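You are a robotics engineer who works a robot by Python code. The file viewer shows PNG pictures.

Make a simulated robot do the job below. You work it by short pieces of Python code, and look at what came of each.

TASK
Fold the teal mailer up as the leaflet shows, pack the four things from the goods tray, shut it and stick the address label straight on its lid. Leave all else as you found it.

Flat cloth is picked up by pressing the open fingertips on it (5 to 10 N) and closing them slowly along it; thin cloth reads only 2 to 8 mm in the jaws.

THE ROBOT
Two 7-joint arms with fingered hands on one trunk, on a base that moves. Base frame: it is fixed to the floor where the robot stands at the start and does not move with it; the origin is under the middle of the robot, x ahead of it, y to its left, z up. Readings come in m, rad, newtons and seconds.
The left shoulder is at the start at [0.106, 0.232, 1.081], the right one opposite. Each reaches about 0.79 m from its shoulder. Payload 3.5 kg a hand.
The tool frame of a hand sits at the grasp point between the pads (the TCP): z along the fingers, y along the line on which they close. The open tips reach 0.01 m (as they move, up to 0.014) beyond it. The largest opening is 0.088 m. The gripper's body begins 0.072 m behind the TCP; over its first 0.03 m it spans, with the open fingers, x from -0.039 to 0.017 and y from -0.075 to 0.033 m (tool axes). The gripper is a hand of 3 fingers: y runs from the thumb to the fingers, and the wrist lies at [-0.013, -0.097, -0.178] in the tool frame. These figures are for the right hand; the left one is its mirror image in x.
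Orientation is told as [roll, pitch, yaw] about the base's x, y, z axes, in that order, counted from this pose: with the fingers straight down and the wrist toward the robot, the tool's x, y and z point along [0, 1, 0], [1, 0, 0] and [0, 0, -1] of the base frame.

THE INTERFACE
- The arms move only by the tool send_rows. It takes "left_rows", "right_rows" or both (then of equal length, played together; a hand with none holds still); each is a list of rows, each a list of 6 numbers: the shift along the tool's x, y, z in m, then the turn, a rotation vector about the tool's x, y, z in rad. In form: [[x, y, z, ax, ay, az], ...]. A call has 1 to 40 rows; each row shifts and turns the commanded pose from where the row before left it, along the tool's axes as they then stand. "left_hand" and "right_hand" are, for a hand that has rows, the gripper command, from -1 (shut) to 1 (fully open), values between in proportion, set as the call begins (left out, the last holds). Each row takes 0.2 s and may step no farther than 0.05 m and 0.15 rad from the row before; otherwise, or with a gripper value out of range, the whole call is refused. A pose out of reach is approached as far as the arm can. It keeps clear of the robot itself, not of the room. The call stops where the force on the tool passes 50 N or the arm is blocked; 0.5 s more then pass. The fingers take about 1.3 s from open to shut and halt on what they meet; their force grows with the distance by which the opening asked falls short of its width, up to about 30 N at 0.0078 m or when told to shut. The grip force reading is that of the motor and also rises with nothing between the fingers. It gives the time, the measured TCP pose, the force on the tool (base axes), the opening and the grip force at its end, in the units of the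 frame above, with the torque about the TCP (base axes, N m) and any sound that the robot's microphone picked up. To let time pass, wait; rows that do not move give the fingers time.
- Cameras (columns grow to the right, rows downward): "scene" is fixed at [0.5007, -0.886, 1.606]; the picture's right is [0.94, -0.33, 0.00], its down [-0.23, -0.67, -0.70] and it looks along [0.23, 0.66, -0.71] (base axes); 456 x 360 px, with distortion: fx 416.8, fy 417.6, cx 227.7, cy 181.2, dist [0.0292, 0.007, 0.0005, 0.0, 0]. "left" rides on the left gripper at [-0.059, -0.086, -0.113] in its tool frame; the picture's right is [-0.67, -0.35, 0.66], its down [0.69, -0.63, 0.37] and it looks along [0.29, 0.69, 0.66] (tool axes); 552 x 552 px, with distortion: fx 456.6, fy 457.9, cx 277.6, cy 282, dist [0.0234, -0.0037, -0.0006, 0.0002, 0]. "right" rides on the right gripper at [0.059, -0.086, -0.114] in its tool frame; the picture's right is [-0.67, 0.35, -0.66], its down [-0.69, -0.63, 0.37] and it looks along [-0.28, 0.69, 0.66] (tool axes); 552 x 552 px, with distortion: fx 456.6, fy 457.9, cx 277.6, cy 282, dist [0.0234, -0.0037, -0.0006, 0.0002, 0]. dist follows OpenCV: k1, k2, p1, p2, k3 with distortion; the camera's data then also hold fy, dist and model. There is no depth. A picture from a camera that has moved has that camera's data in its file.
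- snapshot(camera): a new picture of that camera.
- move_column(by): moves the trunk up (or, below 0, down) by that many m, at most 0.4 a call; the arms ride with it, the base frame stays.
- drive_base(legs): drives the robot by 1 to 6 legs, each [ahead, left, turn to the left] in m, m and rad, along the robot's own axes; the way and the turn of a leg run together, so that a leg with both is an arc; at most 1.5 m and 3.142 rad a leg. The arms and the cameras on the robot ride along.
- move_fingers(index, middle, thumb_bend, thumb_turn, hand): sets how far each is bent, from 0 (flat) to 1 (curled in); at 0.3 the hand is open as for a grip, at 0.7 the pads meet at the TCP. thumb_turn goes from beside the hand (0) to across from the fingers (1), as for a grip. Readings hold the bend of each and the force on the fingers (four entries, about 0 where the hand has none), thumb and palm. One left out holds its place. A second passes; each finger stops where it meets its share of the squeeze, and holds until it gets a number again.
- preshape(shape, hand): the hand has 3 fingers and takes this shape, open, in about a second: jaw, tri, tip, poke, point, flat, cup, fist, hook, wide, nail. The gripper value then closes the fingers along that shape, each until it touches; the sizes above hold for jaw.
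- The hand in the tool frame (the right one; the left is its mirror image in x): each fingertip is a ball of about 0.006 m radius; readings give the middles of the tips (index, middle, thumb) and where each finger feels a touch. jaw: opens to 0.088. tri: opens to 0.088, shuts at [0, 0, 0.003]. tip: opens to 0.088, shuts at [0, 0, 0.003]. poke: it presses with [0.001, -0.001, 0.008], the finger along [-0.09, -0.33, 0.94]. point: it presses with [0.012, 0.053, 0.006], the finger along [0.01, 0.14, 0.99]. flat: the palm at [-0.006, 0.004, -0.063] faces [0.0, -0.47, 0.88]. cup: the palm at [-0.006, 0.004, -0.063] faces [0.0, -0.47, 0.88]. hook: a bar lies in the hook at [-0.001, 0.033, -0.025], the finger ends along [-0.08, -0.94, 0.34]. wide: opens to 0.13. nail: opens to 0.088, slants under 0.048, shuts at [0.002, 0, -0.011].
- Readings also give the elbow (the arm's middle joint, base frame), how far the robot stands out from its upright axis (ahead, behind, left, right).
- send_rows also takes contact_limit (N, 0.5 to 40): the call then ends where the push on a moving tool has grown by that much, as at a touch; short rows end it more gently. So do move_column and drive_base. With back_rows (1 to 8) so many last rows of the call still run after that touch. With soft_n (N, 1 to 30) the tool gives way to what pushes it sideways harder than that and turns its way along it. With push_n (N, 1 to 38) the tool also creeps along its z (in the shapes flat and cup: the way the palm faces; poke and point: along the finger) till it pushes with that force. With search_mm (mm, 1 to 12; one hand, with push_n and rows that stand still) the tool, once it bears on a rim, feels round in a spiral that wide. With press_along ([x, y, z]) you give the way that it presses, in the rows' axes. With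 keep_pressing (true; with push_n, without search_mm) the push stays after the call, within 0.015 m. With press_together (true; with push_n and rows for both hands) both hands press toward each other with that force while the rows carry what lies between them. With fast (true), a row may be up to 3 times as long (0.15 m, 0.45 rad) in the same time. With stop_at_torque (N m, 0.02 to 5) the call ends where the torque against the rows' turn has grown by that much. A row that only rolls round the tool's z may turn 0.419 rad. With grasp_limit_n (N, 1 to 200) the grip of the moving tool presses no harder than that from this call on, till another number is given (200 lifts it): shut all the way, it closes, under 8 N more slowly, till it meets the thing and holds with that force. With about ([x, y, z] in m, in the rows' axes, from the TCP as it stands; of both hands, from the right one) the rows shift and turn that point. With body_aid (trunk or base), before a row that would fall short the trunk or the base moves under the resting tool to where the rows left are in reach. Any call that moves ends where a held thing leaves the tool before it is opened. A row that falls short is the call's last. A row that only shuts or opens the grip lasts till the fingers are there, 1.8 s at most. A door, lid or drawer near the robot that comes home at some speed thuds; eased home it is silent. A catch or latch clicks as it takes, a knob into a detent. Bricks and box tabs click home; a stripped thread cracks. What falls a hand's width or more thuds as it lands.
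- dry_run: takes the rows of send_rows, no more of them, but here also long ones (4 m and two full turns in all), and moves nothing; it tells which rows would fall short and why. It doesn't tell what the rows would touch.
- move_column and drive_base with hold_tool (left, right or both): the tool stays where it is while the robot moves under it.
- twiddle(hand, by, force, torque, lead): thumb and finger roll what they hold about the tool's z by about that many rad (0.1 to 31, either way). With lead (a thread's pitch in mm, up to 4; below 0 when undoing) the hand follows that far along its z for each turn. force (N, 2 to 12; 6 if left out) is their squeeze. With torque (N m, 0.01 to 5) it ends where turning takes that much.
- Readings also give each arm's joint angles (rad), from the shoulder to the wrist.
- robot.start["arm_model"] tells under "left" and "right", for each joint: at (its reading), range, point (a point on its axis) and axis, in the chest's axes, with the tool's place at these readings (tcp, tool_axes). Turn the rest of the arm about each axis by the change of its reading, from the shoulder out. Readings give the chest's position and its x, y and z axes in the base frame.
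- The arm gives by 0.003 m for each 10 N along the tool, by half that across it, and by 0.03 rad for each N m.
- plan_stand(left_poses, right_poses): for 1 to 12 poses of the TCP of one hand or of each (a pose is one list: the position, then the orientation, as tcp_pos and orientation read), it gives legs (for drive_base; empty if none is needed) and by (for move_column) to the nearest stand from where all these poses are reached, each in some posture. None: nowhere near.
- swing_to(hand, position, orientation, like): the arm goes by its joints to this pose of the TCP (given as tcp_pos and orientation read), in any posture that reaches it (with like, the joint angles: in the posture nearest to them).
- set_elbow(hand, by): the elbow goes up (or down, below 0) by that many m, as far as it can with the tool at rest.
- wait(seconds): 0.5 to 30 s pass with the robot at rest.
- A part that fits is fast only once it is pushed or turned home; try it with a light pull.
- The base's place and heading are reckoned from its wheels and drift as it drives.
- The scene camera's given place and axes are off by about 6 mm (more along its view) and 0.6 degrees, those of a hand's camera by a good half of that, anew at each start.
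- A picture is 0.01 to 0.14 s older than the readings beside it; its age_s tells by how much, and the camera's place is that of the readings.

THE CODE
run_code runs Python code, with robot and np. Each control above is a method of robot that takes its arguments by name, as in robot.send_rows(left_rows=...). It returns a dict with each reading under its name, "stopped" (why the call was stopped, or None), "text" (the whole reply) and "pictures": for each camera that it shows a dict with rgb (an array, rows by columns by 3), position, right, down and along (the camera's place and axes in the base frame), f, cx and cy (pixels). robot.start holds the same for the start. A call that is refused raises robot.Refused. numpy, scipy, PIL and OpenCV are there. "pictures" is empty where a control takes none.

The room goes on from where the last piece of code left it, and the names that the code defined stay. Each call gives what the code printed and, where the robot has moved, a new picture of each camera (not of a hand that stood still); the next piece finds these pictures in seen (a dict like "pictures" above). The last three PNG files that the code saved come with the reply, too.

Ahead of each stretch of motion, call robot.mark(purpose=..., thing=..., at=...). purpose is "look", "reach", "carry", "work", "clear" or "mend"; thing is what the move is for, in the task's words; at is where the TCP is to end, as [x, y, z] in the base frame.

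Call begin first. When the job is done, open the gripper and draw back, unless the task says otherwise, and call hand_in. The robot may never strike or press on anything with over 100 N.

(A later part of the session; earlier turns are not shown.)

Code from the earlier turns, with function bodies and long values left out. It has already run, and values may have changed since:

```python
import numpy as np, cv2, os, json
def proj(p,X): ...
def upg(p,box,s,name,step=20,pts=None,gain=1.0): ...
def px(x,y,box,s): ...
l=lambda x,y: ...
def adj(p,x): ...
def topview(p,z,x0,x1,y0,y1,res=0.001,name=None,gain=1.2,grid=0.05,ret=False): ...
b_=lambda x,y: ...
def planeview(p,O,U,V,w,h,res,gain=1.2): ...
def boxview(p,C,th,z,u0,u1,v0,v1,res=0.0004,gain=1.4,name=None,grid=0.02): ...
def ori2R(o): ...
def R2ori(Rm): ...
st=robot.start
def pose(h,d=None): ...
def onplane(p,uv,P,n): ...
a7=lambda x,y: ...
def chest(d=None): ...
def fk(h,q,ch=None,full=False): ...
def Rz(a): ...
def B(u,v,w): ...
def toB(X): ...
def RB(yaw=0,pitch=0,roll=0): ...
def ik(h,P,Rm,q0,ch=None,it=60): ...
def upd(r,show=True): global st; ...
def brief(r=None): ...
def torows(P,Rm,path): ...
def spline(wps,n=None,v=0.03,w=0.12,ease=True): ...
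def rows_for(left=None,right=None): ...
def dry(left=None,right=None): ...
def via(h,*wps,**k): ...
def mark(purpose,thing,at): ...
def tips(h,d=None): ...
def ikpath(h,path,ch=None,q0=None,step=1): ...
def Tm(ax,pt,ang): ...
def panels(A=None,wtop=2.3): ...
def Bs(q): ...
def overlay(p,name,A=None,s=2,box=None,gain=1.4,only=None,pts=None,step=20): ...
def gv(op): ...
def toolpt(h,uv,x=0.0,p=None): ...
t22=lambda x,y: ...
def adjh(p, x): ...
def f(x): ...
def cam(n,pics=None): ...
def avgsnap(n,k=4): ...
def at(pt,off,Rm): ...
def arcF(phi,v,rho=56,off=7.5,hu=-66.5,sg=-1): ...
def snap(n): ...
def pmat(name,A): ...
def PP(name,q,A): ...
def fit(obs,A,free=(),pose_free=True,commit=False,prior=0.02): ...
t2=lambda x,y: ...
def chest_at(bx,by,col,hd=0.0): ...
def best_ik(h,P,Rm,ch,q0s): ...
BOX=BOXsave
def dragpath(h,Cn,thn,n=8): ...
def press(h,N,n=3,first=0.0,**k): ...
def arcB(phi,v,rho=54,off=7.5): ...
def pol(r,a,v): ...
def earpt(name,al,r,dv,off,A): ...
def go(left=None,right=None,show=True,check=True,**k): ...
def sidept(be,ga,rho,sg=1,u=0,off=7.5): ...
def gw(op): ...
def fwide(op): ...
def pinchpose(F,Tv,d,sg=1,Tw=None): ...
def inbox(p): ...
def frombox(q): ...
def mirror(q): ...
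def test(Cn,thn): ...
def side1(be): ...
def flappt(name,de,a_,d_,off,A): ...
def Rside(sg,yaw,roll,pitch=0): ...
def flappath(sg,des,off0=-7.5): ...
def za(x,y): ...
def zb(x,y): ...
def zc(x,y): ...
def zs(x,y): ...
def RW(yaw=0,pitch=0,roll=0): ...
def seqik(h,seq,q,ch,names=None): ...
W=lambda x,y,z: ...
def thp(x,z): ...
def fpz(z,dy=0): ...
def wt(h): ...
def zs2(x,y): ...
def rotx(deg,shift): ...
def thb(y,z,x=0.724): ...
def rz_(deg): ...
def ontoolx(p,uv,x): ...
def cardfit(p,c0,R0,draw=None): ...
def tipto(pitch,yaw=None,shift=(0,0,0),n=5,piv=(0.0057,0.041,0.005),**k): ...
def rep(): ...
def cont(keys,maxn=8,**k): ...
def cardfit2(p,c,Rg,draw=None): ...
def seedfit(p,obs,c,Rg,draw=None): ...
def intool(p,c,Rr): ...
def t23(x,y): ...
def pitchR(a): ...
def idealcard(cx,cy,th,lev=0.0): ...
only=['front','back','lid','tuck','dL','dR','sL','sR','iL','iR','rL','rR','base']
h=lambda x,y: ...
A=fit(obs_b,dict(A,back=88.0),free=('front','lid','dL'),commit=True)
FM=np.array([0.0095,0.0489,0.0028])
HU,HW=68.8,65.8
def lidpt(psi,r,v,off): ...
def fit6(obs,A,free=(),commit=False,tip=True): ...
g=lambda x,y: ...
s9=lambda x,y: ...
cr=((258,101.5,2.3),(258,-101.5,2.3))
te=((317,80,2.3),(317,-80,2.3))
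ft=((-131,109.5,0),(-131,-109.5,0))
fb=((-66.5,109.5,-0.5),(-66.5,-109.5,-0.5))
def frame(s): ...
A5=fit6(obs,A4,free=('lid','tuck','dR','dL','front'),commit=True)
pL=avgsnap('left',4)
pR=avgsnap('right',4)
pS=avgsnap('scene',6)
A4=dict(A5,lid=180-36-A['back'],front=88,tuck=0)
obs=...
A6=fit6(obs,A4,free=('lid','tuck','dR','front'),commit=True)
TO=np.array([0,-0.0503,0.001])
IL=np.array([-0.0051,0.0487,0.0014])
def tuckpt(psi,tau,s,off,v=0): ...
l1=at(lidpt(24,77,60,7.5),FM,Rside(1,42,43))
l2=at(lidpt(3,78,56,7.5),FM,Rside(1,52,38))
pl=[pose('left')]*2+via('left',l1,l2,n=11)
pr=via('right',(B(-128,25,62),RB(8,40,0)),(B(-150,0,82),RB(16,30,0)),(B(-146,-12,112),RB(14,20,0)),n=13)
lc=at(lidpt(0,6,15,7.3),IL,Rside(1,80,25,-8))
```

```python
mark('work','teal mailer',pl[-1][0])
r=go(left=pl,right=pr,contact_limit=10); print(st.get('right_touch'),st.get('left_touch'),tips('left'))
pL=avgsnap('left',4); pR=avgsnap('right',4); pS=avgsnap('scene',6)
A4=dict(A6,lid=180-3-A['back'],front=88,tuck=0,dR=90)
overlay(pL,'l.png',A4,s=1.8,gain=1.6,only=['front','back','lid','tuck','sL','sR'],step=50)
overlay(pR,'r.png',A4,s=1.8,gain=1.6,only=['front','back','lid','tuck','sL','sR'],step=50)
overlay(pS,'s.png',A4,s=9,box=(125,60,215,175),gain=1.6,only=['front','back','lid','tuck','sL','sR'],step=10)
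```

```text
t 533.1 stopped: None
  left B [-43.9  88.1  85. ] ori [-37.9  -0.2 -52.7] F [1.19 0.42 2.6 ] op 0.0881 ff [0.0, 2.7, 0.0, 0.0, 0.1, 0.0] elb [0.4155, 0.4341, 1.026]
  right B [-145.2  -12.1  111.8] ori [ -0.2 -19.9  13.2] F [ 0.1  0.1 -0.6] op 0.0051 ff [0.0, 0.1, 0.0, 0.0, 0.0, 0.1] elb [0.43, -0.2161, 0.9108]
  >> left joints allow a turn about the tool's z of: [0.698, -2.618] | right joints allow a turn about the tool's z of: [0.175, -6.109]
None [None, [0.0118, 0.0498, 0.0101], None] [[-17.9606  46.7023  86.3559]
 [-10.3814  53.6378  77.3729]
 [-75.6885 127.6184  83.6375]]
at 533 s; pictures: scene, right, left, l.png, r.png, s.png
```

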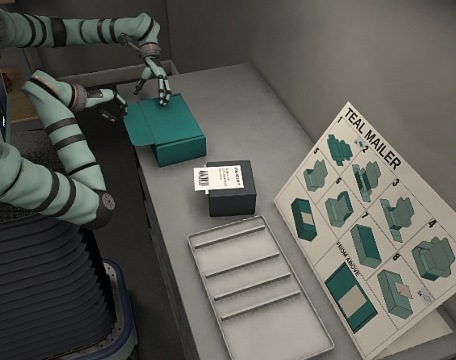

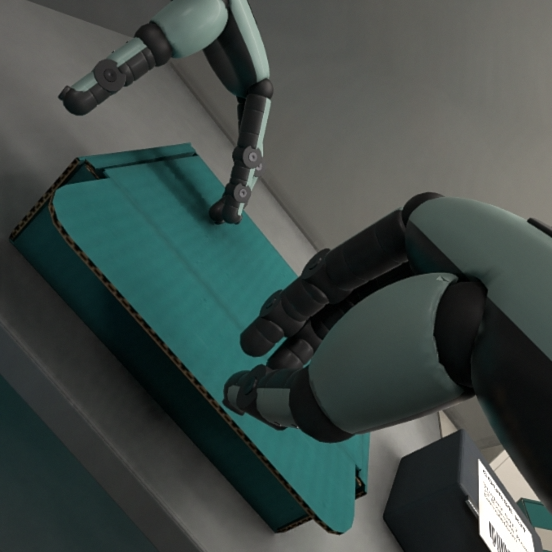

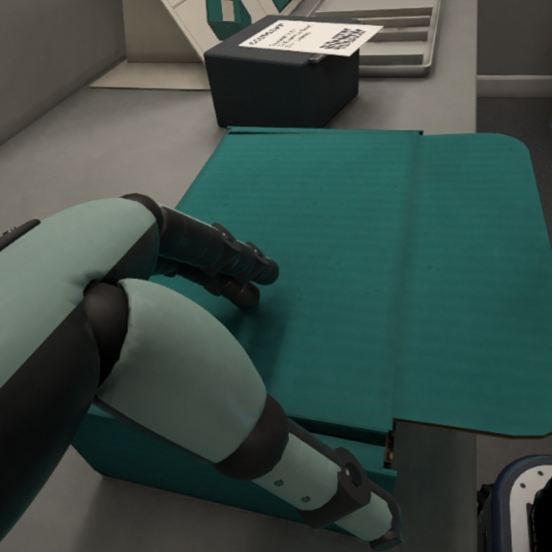

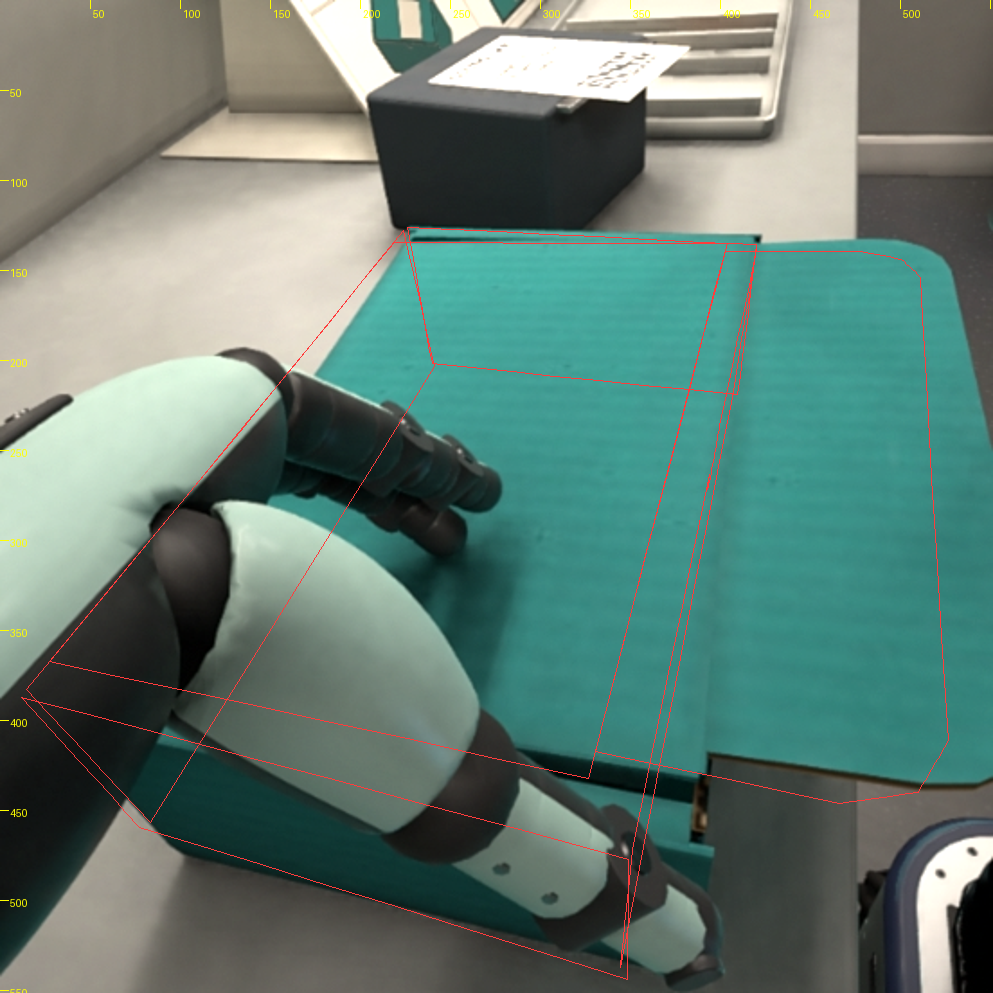

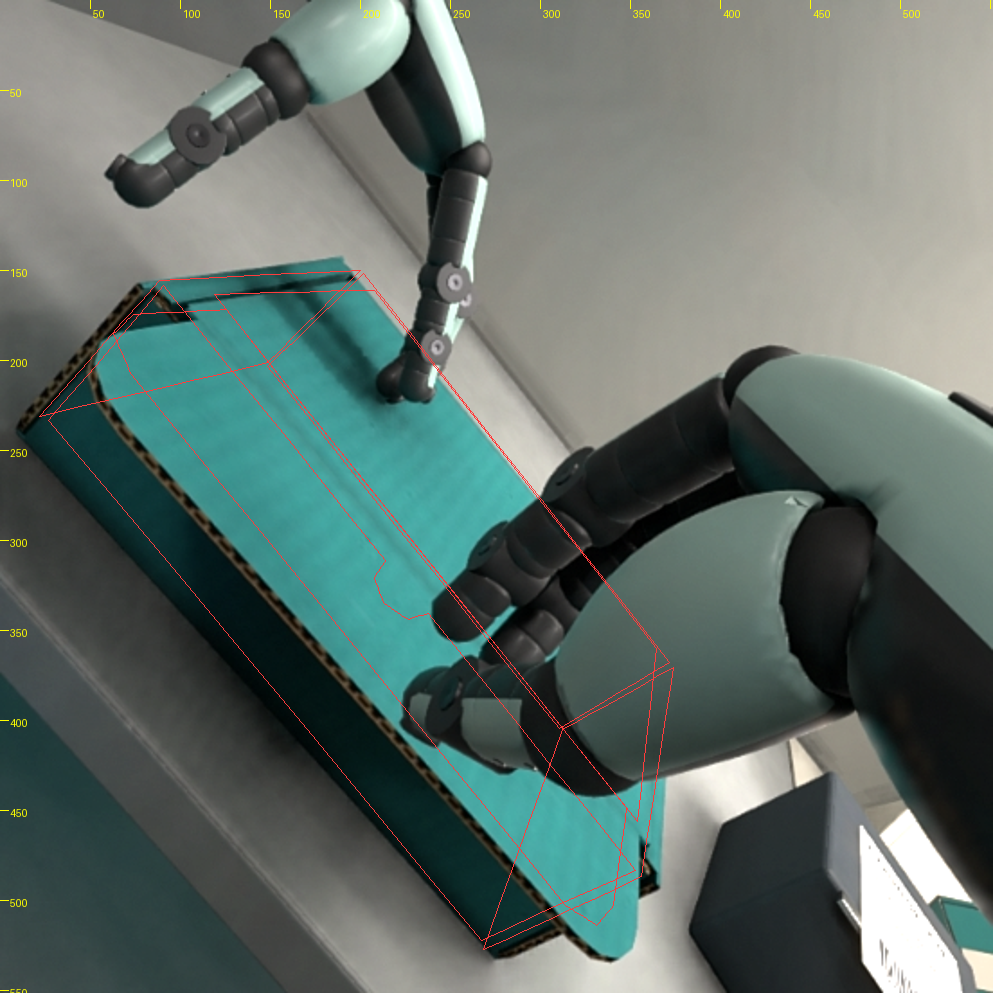

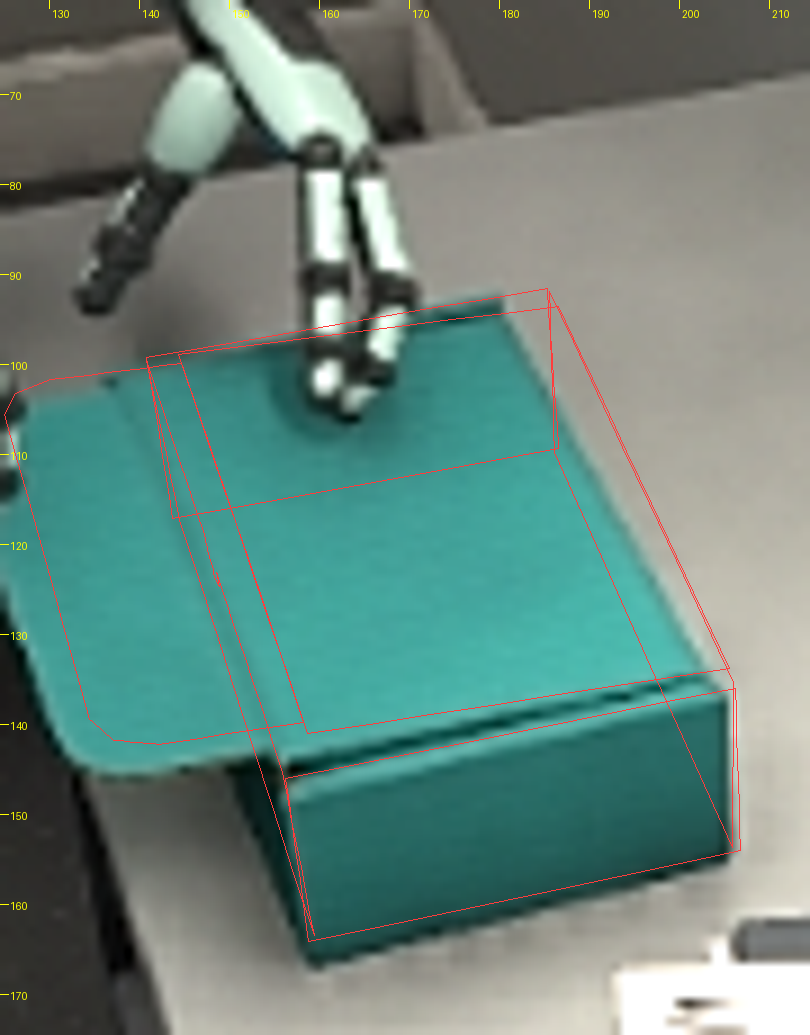

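```python
teo=((317,80,0),(317,-80,0)); hgo=((131,101.5,0),(131,-101.5,0))
obsL=[(pL,'lid',(258,101.5,0),g(708,778)),(pL,'tuck',(258,96,0),g(709,753)),(pL,'sR',(-67.5,-177,-0.7),g(761,236)),(pL,'sR',(67.5,-177,-0.7),g(408,228)),(pL,'sL',(-67.5,177,-0.7),g(713,850)),(pL,'sL',(67.5,113.5,-0.7),g(187,857)),
 (pL,'lid',hgo,g(408,243)),(pL,'lid',hgo,g(318,372)),(pL,'tuck',teo,g(957,285)),(pL,'tuck',teo,g(990,440))]
obsR=[(pR,'front',(-131,109.5,0),g(143,290)),(pR,'front',(-66.5,109.5,-0.5),g(20,432)),(pR,'front',(-66.5,-109.5,-0.5),g(494,957)),(pR,'front',(-131,-109.5,0),g(655,885)),(pR,'sL',(67.5,177,-0.7),g(343,258)),
 (pR,'lid',(131,101.5,0),g(360,280)),(pR,'lid',hgo,g(535,492)),(pR,'tuck',teo,g(125,428)),(pR,'tuck',teo,g(385,712)),(pR,'tuck',teo,g(572,928)),(pR,'lid',(258,101.5,0),g(175,306))]
obsS=[(pS,'sR',(-67.5,-113.5,-0.7),s9(315,968)),(pS,'sR',(67.5,-113.5,-0.7),s9(730,862)),(pS,'sR',(67.5,-177,-0.7),s9(727,700)),(pS,'sL',(67.5,177,-0.7),s9(500,295))]
for o,fr in ((obsL,('back','lid')),(obsR,('back','lid','front'))):
    Ax=fit6(o,A4,free=fr,tip=False)
A7=fit6(obsL+obsR+obsS,A4,free=('back','lid','tuck','front'),tip=False,commit=True); print(BOX,np.degrees(BOX['th']))
for nm,q in (('lid',(131,0,1.3)),('lid',(258,0,1.3)),('tuck',(317,0,1.3)),('front',(-131,20,1.3))): print(nm,PP(nm,q,A7))
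overlay(pL,'l.png',A7,s=1.8,gain=1.6,only=['front','back','lid','tuck','sL','sR'],step=50)
overlay(pR,'r.png',A7,s=1.8,gain=1.6,only=['front','back','lid','tuck','sL','sR'],step=50)
upg(pL,(360,390,440,490),10,'l2.png',step=10,gain=2.5)
```

```text
shift [-7.62 -3.31  3.5 ] tip -0.0 {'back': np.float64(94.0), 'lid': np.float64(85.4)} res [ 0.4 -0.7  1.  -1.9  0.  -2.7  1.5 -1.7  2.4  3.2 -6.  -2.5 -0.5 -2.2  2.7  1.6]
shift [-5.31  0.24  3.11] tip 0.0 {'back': np.float64(94.4), 'lid': np.float64(82.6), 'front': np.float64(88.7)} res [-0.3  5.1  0.5  3.8 -4.7 -2.2 -7.2 -2.4 -2.1 -0.1 -2.4  1.2 -3.3  0.3 -3.  -1.9  7.8 -2.1]
shift [-7.26 -1.47  3.55] tip -0.0 {'back': np.float64(93.7), 'lid': np.float64(84.6), 'tuck': np.float64(-5.7), 'front': np.float64(90.4)} res [-1.8  0.3 -1.5 -1.2 -1.  -1.4 -0.  -0.5  0.9  8.5 -8.7  1.2  0.4 -1.1 -1.2 -3.5  1.7  8.7 -0.7  8.2 -2.8  2.  -4.5 -0.7 -2.7  1.3 -2.4  2.6 -3.8  0.6 -1.8
 -0.1  4.5  5.9 -0.1 -1.2  1.1 -1.4  0.9 -1.2  0.2 -0.9]
{'C': array([0.6707, 0.063 , 0.8402]), 'th': np.float64(0.04791537579540035)} 2.7453488068597403
lid [62.3166  0.     65.6642]
lid [-64.6303   0.      69.3341]
tuck [-123.1501    0.       76.8465]
front [-66.021   20.      65.7982]
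at 533 s; pictures: l.png, r.png, l2.png
```

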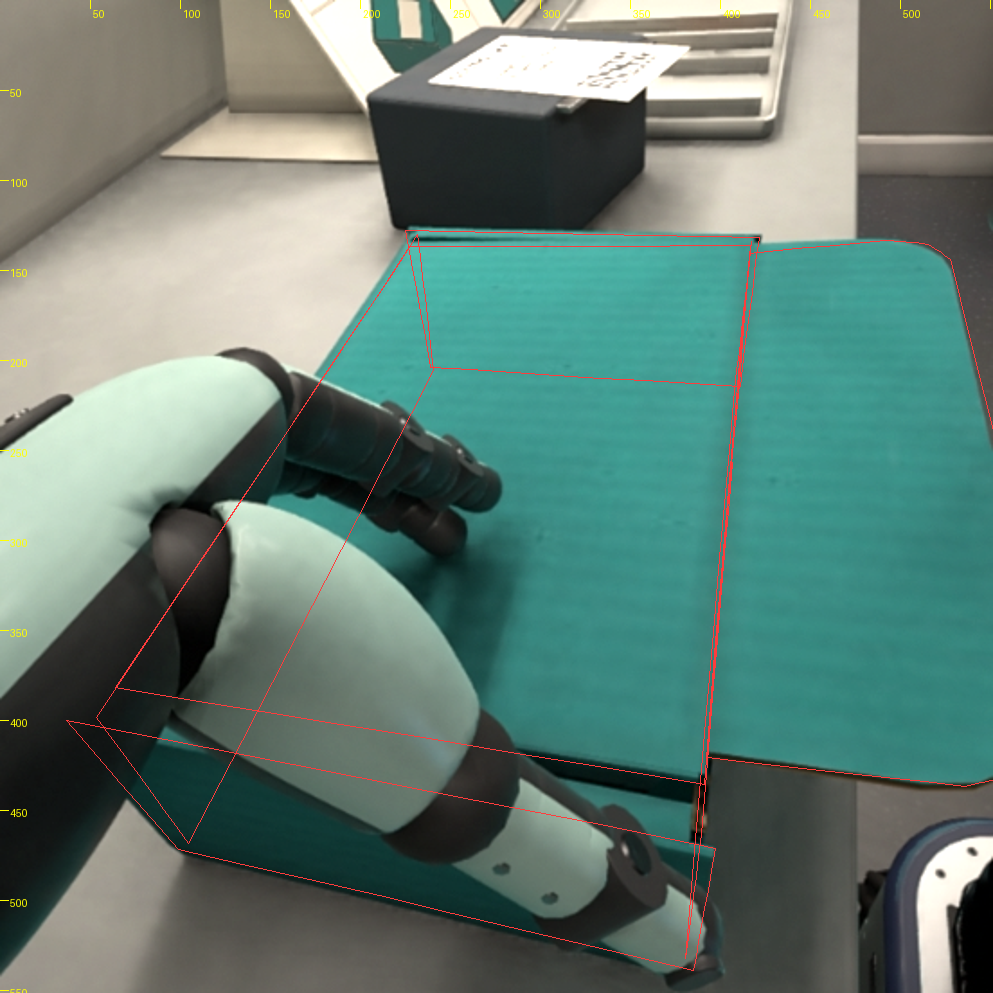

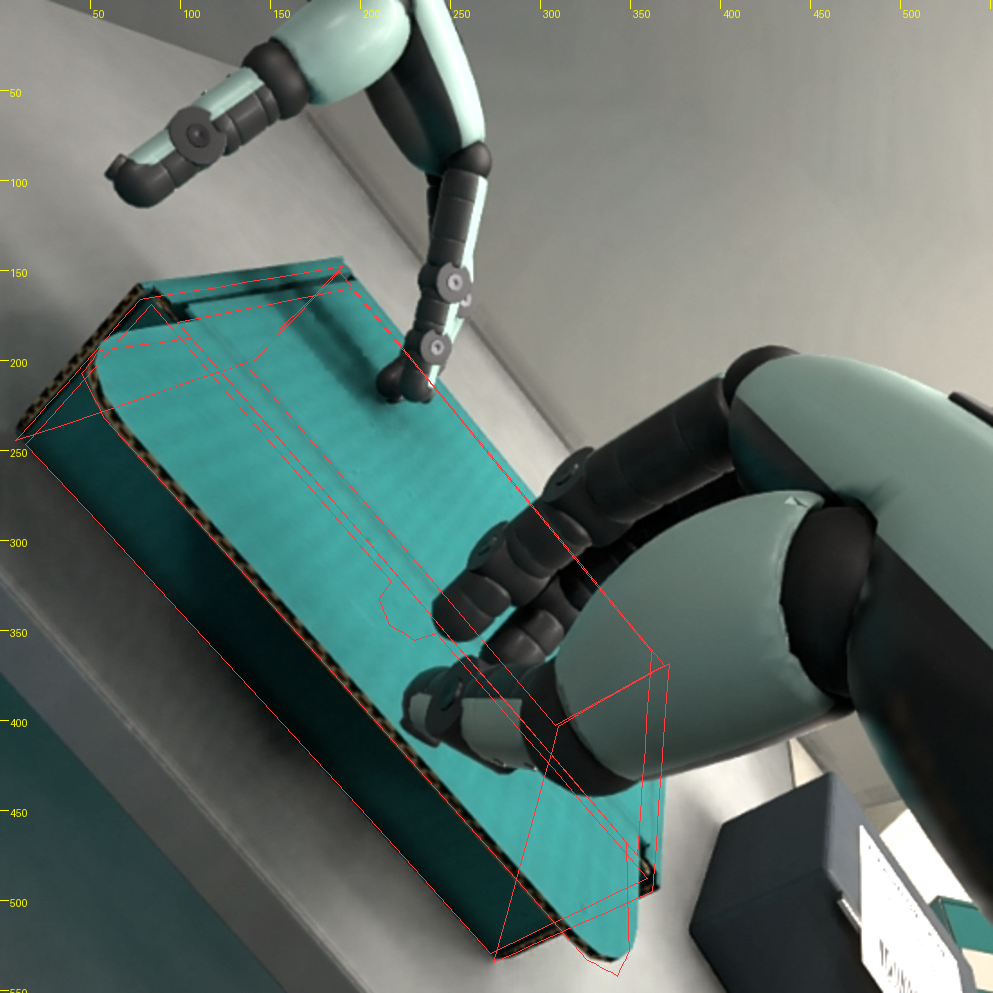

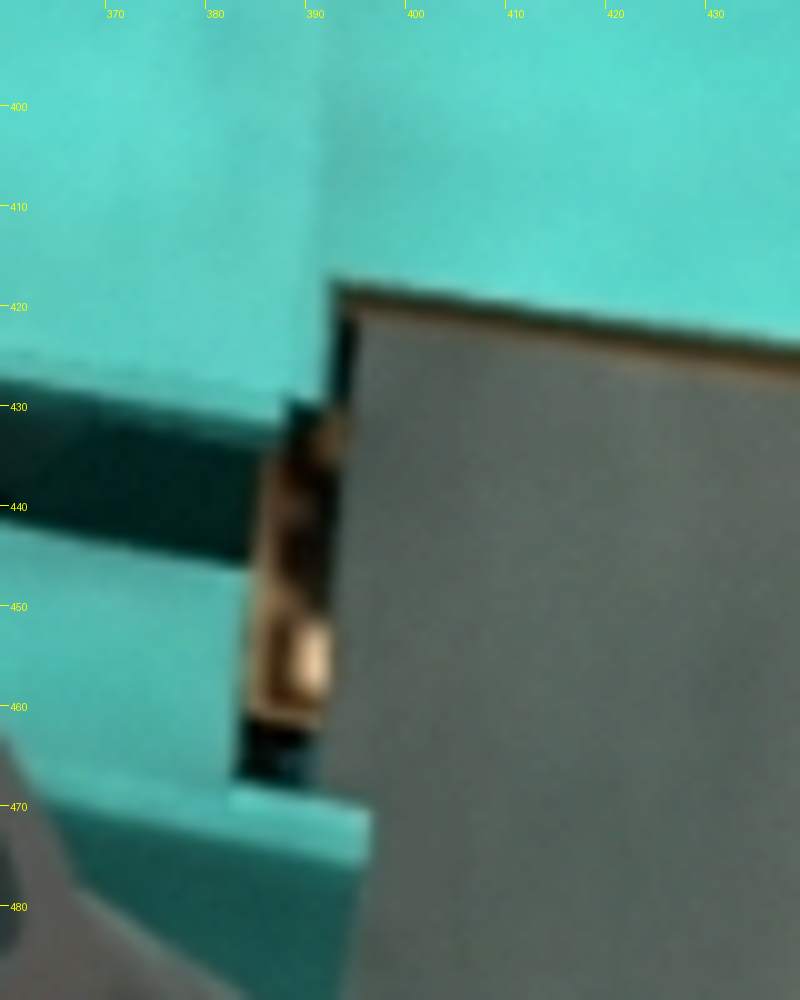

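```python
HU,HW=62.5,65.7
Rt_=RB(0,30,0)
t0=at((-113,4,83.5),TO,Rt_)
pr=via('right',at((-128,0,112),TO,RB(5,26,0)),at((-114,4,92),TO,Rt_),t0,n=10)
Rlc=Rside(1,78,0,-8)
lc=at((58,14,76),IL,Rlc)
print(np.round(toB(lc[0]+lc[1]@FM)),np.round(toB(lc[0]+lc[1]@TO)),np.round(toB(t0[0]+t0[1]@[0,0.05,0])))
plB=via('left',at((10,42,92),IL,Rside(1,60,28,-3)),at((50,18,88),IL,Rside(1,75,6,-7)),lc,n=10)
print(robot.dry_run(**rows_for([pose('left')]*10+plB,pr+[t0]*10))['text'][:200])
mark('reach','teal mailer',t0[0])
r=go(right=pr,right_hand=1.0); print(tips('right'),st.get('right_touch'),st.get('left_touch'))
pL=avgsnap('left',2); upg(pL,(0,0,552,552),1.8,'l.png',step=50,gain=1.5)
```

```text
[72. 17. 75.] [ 43. 111.  90.] [-27.   4. 135.]
every row is in reach
left fingertips at the last pose, as now bent (base frame): [[0.727, 0.081, 0.913], [0.74, 0.085, 0.913], [0.707, 0.177, 0.929]]
right fingertips at the last pose, as now bent (b
t 535.6 stopped: None
  left B [-31.3  92.2  84.9] ori [-38.    0.  -52.4] F [-0.18  0.51  2.5 ] op 0.0887 ff [0.1, 1.9, 0.0, 0.1, 0.0, 0.1] elb [0.4149, 0.4346, 1.0235]
  right B [-69.7   4.  110.5] ori [  0.5 -30.1   2.8] F [-0.31 -0.29  0.8 ] op 0.087 ff [0.0, 0.0, 0.1, 0.0, 0.0, 0.1] elb [0.4734, -0.222, 0.946]
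  >> right joints allow a turn about the tool's z of: [0.349, -4.014]
[[ -28.7786    8.7807  131.7758]
 [ -25.2889   -6.5006  131.5693]
 [-112.7995    4.1817   84.1087]] None [None, [0.0126, 0.0525, 0.0092], None]
at 536 s; pictures: scene, right, l.png
```

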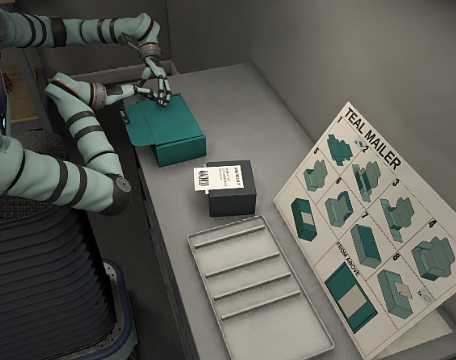

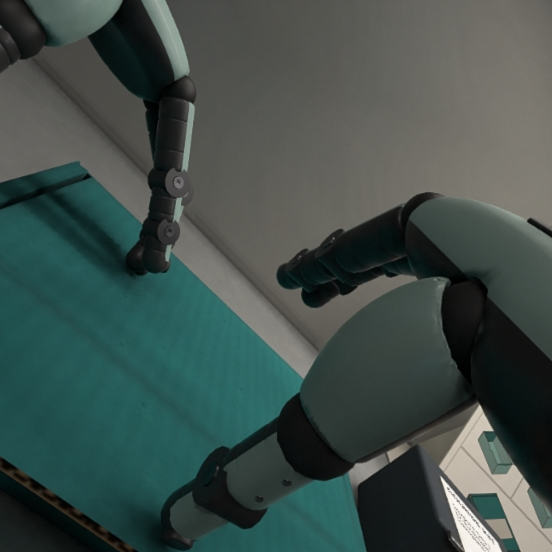

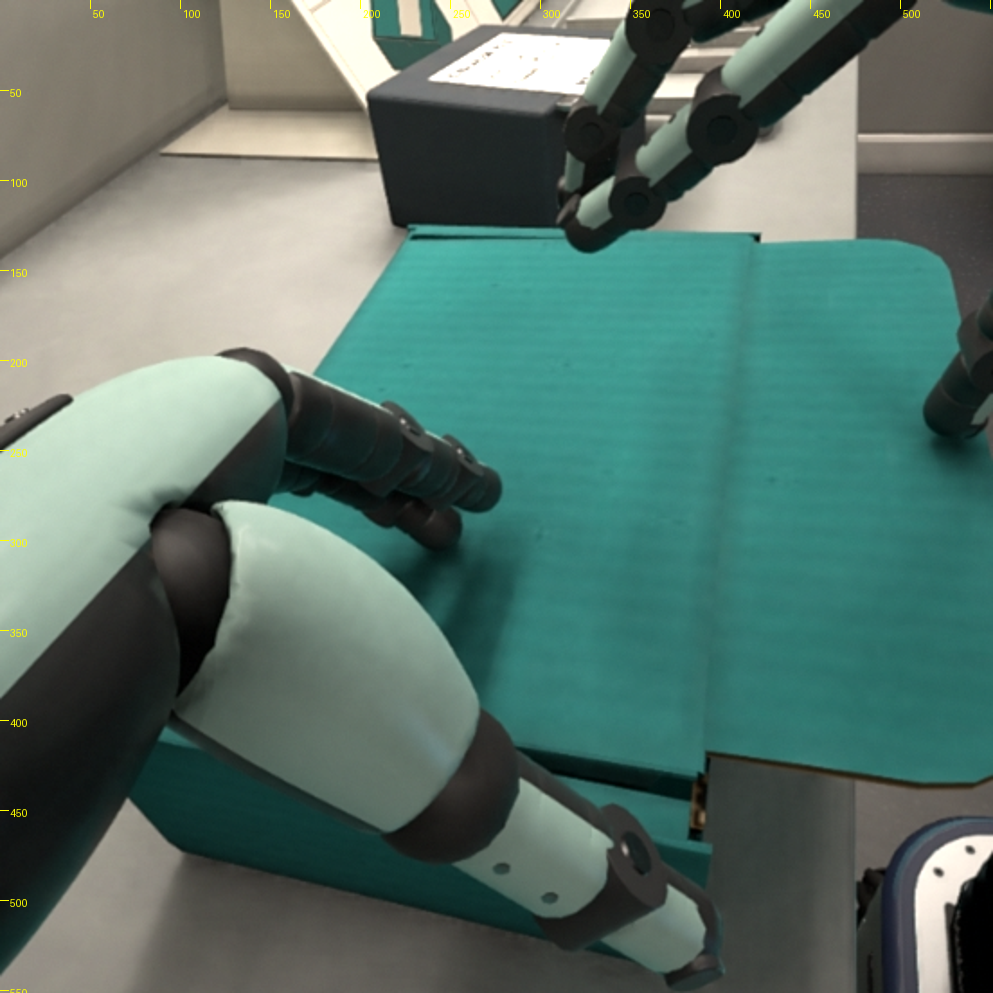

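```python
t1=at((-112.5,4,78),TO,Rt_)
mark('reach','teal mailer',lc[0])
plB=via('left',at((10,42,92),IL,Rside(1,60,28,-3)),at((50,18,88),IL,Rside(1,75,6,-7)),lc,n=11)
pr=via('right',t1,n=2)+[t1]*10
r=go(left=[pose('left')]+plB,right=pr,show=False)
mark('work','teal mailer',lc[0]-[0,0,0.003])
r=press('left',8,n=4); print(tips('left'),tips('right'),st.get('right_touch'),st.get('left_touch'))
pL=avgsnap('left',3); pR=avgsnap('right',3); pS=avgsnap('scene',4)
A8=dict(A7,lid=180-6-A7['back'],tuck=10)
overlay(pL,'l.png',A8,s=1.8,gain=1.6,only=['front','back','lid','tuck','sL','sR'],step=50)
overlay(pR,'r.png',A8,s=1.8,gain=1.6,only=['front','back','lid','tuck','sL','sR'],step=50)
overlay(pS,'s.png',A8,s=8,box=(110,60,215,175),gain=1.6,only=['front','back','lid','tuck','sL','sR'],step=10)
```

```text
t 539.9 stopped: None
  left B [51.1 59.7 81.2] ori [  0.3   7.5 -75.5] F [0.16 1.29 7.7 ] op 0.0871 ff [0.5, 6.7, 0.0, 0.0, 0.0, 0.1] elb [0.4958, 0.3745, 1.046]
  right B [-69.9   4.7 104.1] ori [ -0.2 -29.9   2.5] F [-0.18  0.41  0.3 ] op 0.0803 ff [0.1, 0.0, 0.0, 0.0, 0.4, 0.0] elb [0.4706, -0.2169, 0.9413]
  >> left joints allow a turn about the tool's z of: [1.396, -2.094]
[[ 56.3752  10.666   72.4899]
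 [ 69.4187  13.7779  71.8024]
 [ 41.1171 109.1392  86.5354]] [[ -28.8065    9.2191  125.1669]
 [ -25.4934   -6.1027  125.0924]
 [-110.8972    5.7256   79.1242]] [None, None, [0.0043, -0.0544, 0.0078]] [[-0.0059, 0.05, 0.0068], [0.0055, 0.0514, 0.0093], None]
at 541 s; pictures: scene, right, left, l.png, r.png, s.png
```

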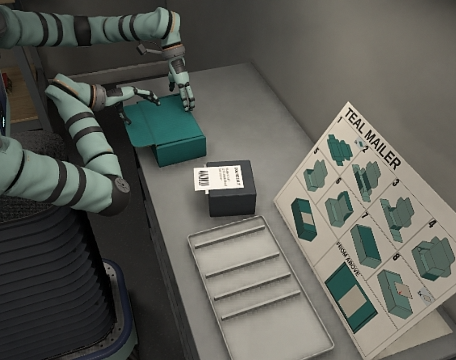

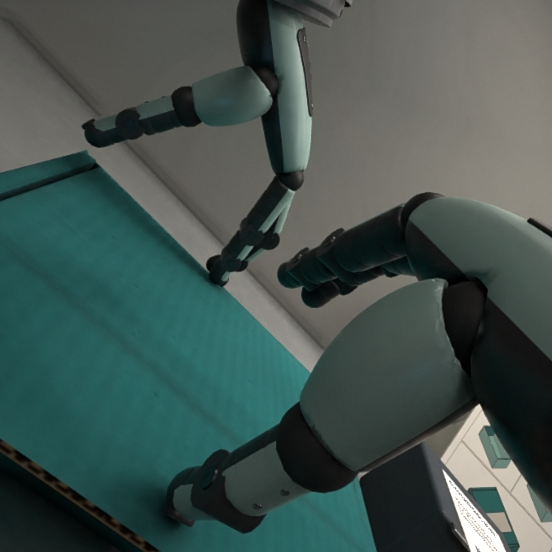

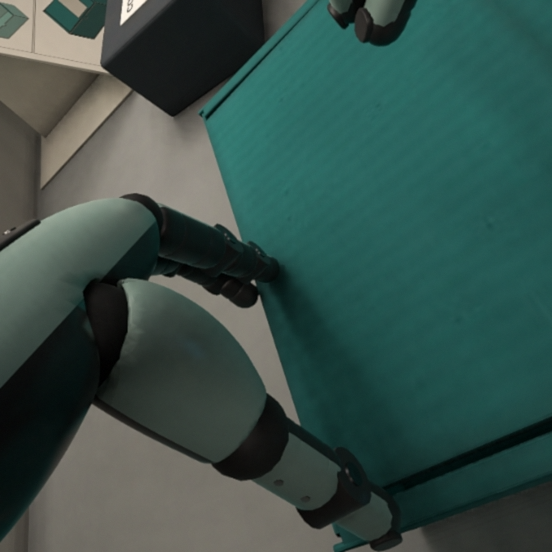

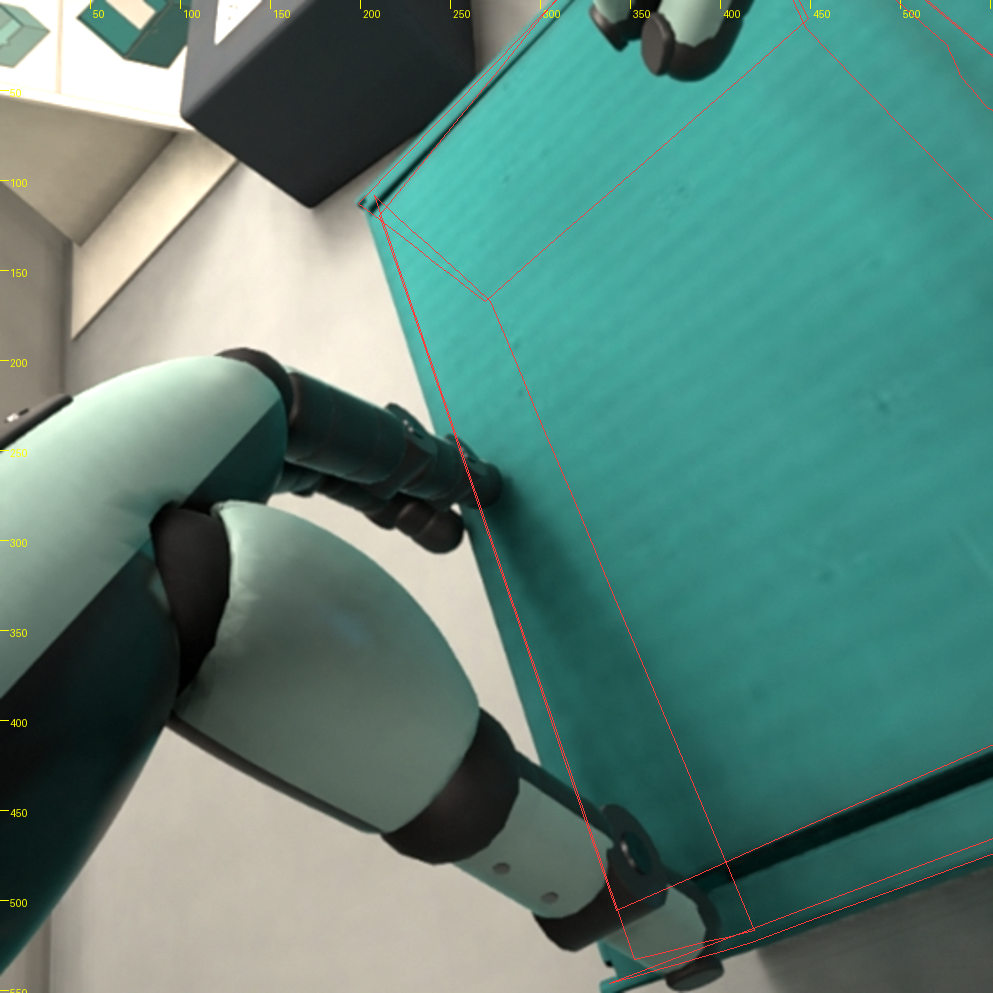

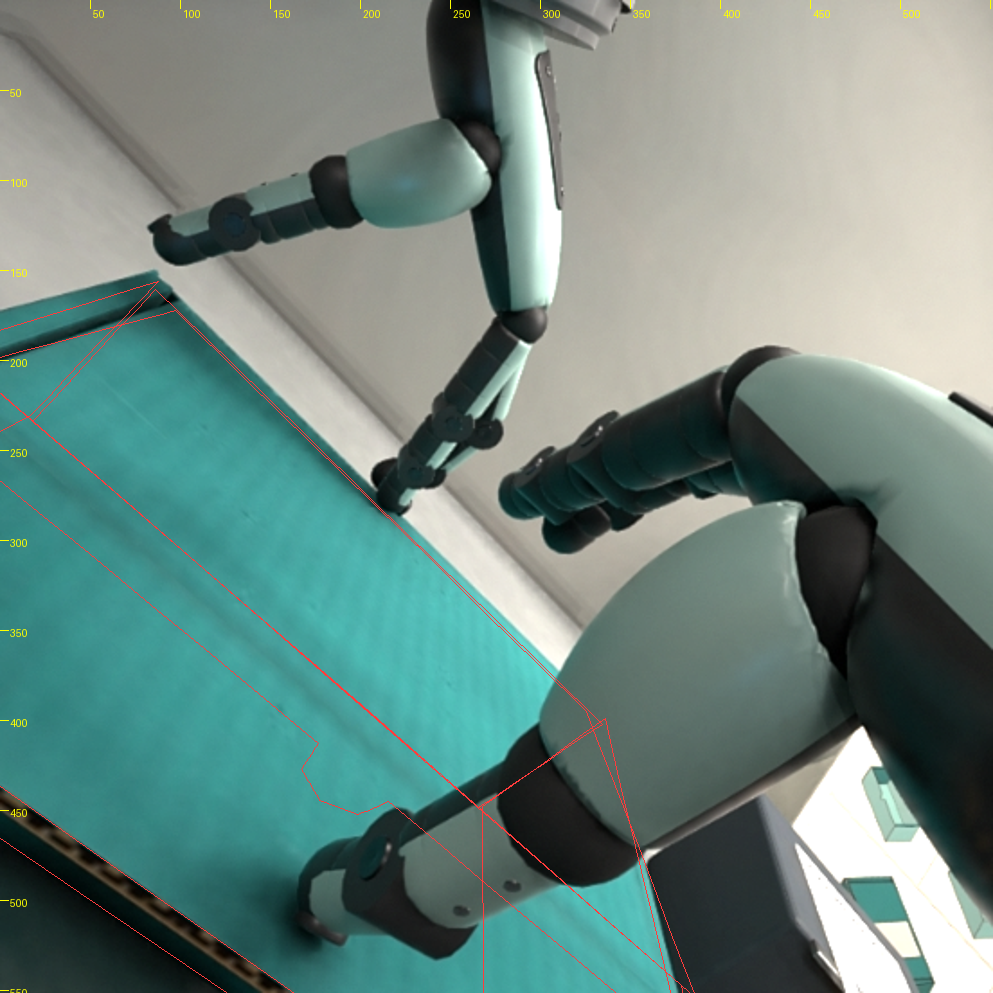

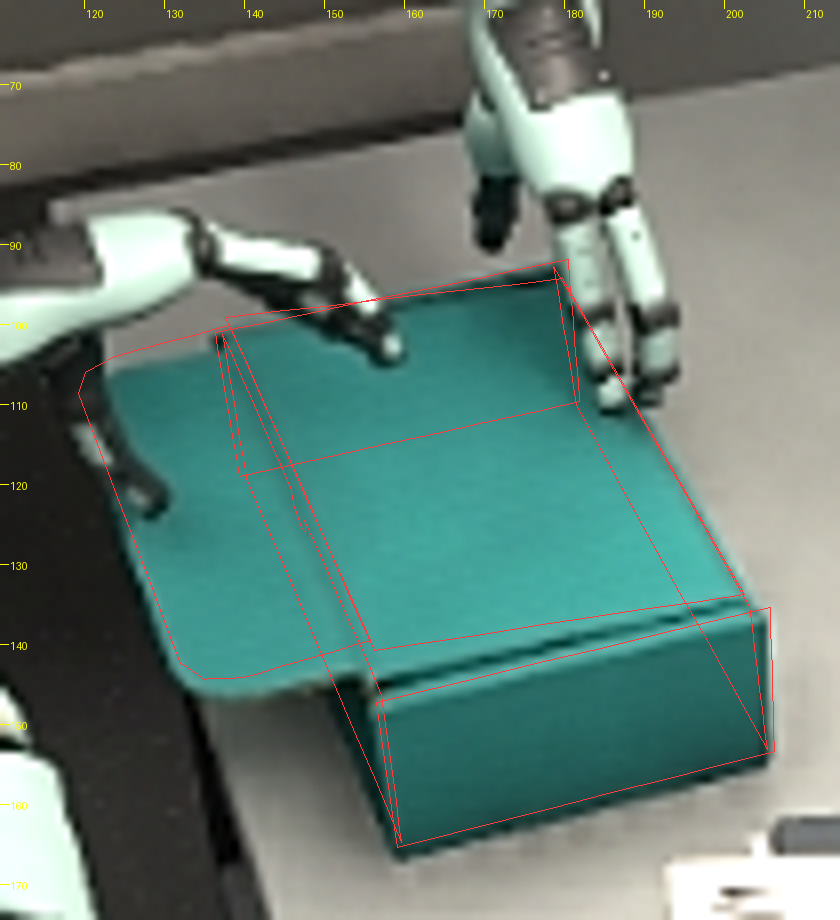

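```python
HU,HW=64.0,65.7
Rt2=RB(0,36,0)
keysT=[at(tuckpt(1.5,22,47,7.8,4),TO,RB(0,32,0)),at(tuckpt(2,45,47,7.8,4),TO,RB(0,35,0)),at(tuckpt(3.5,64,47,7.8,4),TO,Rt2),at((-83.5,4,35),TO,Rt2)]
up=[at((-81,4,47),TO,Rt2),at((-78.5,4,62),TO,Rt2),at((-75.5,4,77),TO,RB(0,34,0))]
print([np.round(toB(p+Rq@TO),1).tolist() for p,Rq in keysT+up])
pth=via('right',*keysT,n=13)+spline([keysT[-1]]+up,n=9)
mark('work','teal mailer',pth[-1][0])
r=go(right=pth,contact_limit=14); print(tips('left'),tips('right'),st.get('right_touch'),st.get('left_touch'),st['left_force'])
pL=avgsnap('left',3); pR=avgsnap('right',3); pS=avgsnap('scene',4)
A8=dict(A7,back=92.5,lid=180-23-92.5,tuck=93)
overlay(pR,'r.png',A8,s=1.8,gain=2.2,only=['front','lid','tuck'],step=50)
overlay(pS,'s.png',A8,s=8,box=(110,60,215,175),gain=1.6,only=['front','back','lid','tuck','sL','sR'],step=10)
```

```text
[[-109.7, 4.0, 59.9], [-102.6, 4.0, 43.8], [-92.7, 4.0, 36.4], [-83.5, 4.0, 35.0], [-81.0, 4.0, 47.0], [-78.5, 4.0, 62.0], [-75.5, 4.0, 77.0]]
t 544.1 stopped: stopped in row 12 (right hand): the force on the tool changed by as much as was asked; the commanded pose now lies on the row's line, as far along as the tool got
  left B [51.5 60.  81.7] ori [  0.5   7.2 -75.3] F [1.88 1.61 9.8 ] op 0.0875 ff [0.2, 9.3, 0.0, 0.1, 0.0, 0.0] elb [0.4958, 0.3745, 1.046]
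  right B [-56.5   4.   71.3] ori [  0.3 -34.7   2.5] F [-2.9   0.14  4.4 ] op 0.0772 ff [0.1, 0.1, 0.0, 0.1, 5.0, 0.0] elb [0.4851, -0.2368, 0.9534]
  >> right joints allow a turn about the tool's z of: [0.524, -2.269] | stopped in row 12 (right hand): the force on the tool changed by as much as was asked; the commanded pose now lies on the row's line, as far along as the tool got
[[ 56.6062  11.5595  74.1138]
 [ 72.1698  12.4729  71.7268]
 [ 41.3811 109.4158  86.784 ]] [[-15.7653   8.6403  96.0898]
 [-13.9478  -6.7607  95.8358]
 [-94.3248   3.44    43.6921]] [None, None, [0.0006, -0.0476, 0.0066]] [None, [0.0067, 0.0545, 0.0086], None] [1.8, 1.7, 9.8]
at 545 s; pictures: scene, right, r.png, s.png
```

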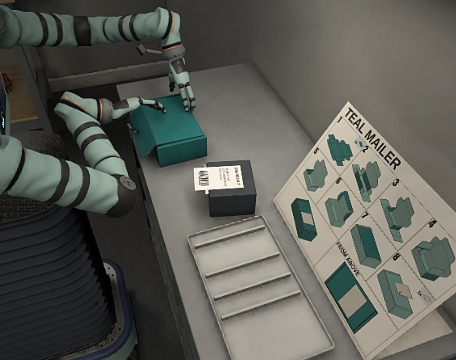

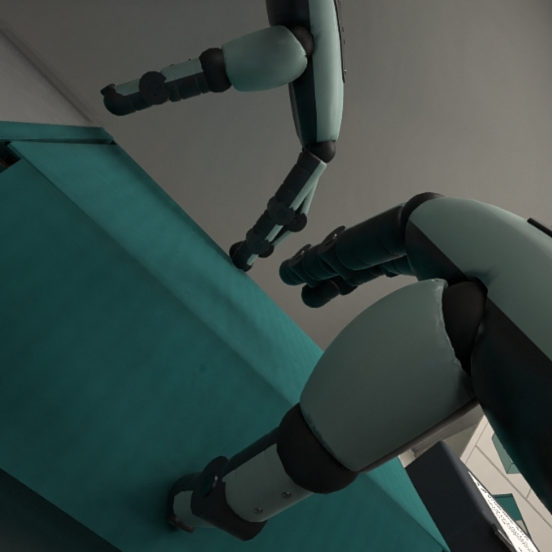

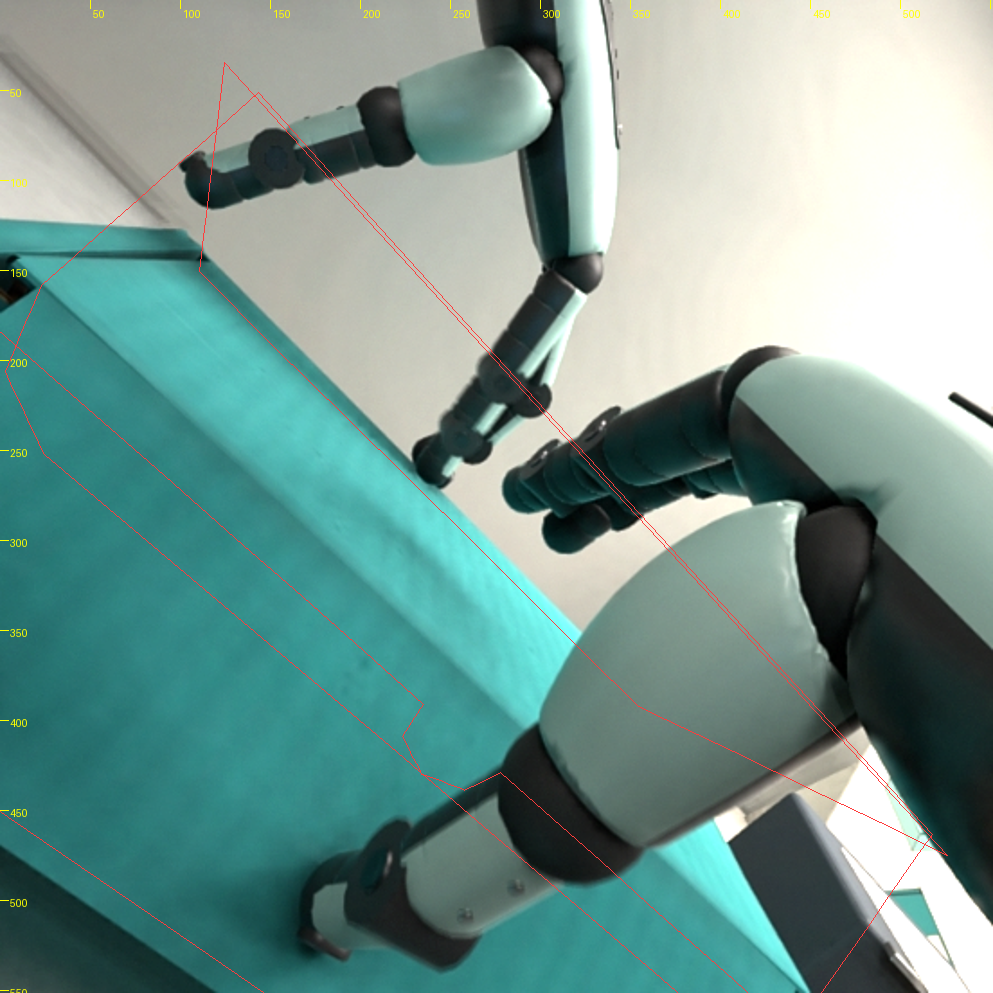

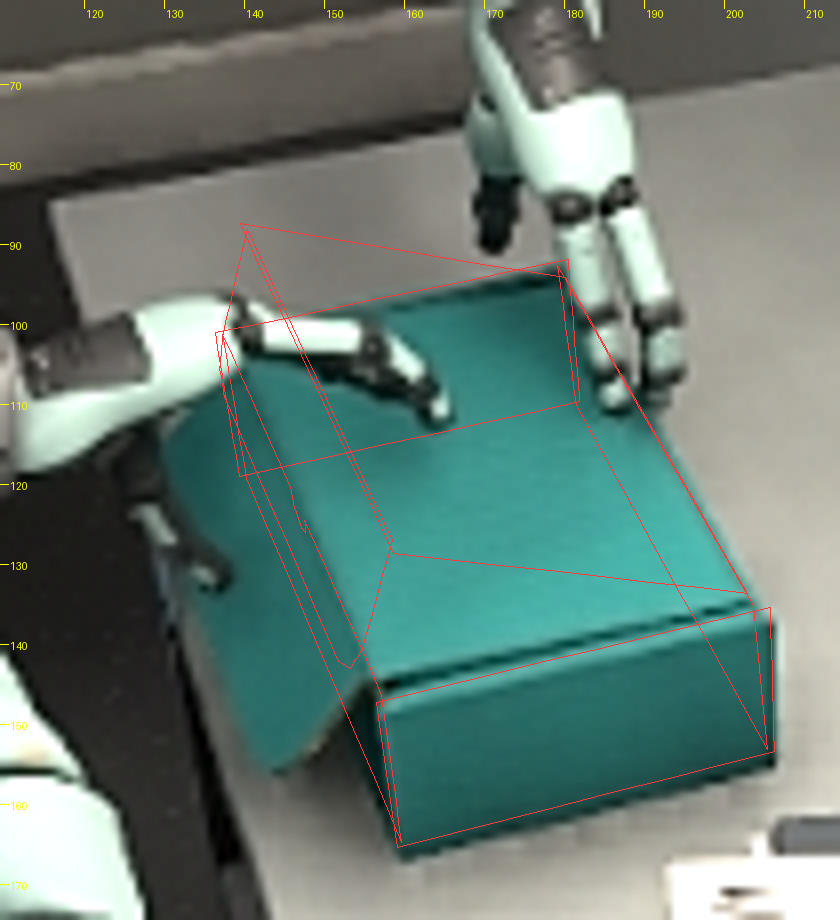

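```python
import inspect
print(BOX)
print(tips('right')); print(tips('left'))
print(st.keys())
```

```text
{'C': array([0.6707, 0.063 , 0.8402]), 'th': np.float64(0.04791537579540035)}
[[-15.7653   8.6403  96.0898]
 [-13.9478  -6.7607  95.8358]
 [-94.3248   3.44    43.6921]]
[[ 56.6062  11.5595  74.1138]
 [ 72.1698  12.4729  71.7268]
 [ 41.3811 109.4158  86.784 ]]
dict_keys(['stopped', 'text', 't', 'left_tcp_pos', 'left_orientation', 'left_force', 'left_still pressing with', 'left_ft_torque', 'left_opening', 'left_grip_force', 'left_shape', 'left_bend', 'left_finger forces', 'left_fingertips', 'left_touch', 'left_joint angles', 'left_elbow', 'right_tcp_pos', 'right_orientation', 'right_force', 'right_ft_torque', 'right_opening', 'right_grip_force', 'right_shape', 'right_bend', 'right_finger forces', 'right_fingertips', 'right_touch', 'right_joint angles', 'right_elbow', "right joints allow a turn about the tool's z of", 'trunk travel left (down, up)', 'robot x, y, heading', 'stands out', 'chest position', 'chest axes', 'stopped in row 12 (right hand)', 'pictures'])
at 545 s; pictures: none, as the robot has not moved
```

```python
pS=avgsnap('scene',4); pR=avgsnap('right',3); pL=avgsnap('left',3)
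print(A7,A8 if 'A8' in globals() else None)
print(st['right_force'],st['left_force'],st.get('right_touch'))
upg(pR,(0,0,552,552),1.8,'r.png',step=50,gain=1.3)
upg(pL,(0,0,552,552),1.8,'l.png',step=50,gain=1.3)
c=proj(pS,B(0,0,40)); print(c)
bx=(int(c[0])-60,int(c[1])-55,int(c[0])+50,int(c[1])+45)
upg(pS,bx,9,'s.png',step=10,gain=1.3)
```

```text
{'front': np.float64(90.42548672966173), 'eBL': 90, 'back': np.float64(93.7187302192929), 'lid': np.float64(84.62536669043436), 'sL': 90, 'eFL': 90, 'dL': np.float64(97.60423940701357), 'r1L': 90, 'r2L': 90, 'eFR': 90, 'eBR': 90, 'sR': np.float64(89.15830249046424), 'r1R': 90, 'r2R': 90, 'dR': 90, 'tuck': np.float64(-5.659402874234331)} {'front': np.float64(90.42548672966173), 'eBL': 90, 'back': 92.5, 'lid': 64.5, 'sL': 90, 'eFL': 90, 'dL': np.float64(97.60423940701357), 'r1L': 90, 'r2L': 90, 'eFR': 90, 'eBR': 90, 'sR': np.float64(89.15830249046424), 'r1R': 90, 'r2R': 90, 'dR': 90, 'tuck': 93}
[-2.9, 0.0, 4.4] [1.8, 1.7, 9.8] [None, None, [0.0006, -0.0476, 0.0066]]
[170.2661 124.7968]
at 548 s; pictures: r.png, l.png, s.png
```

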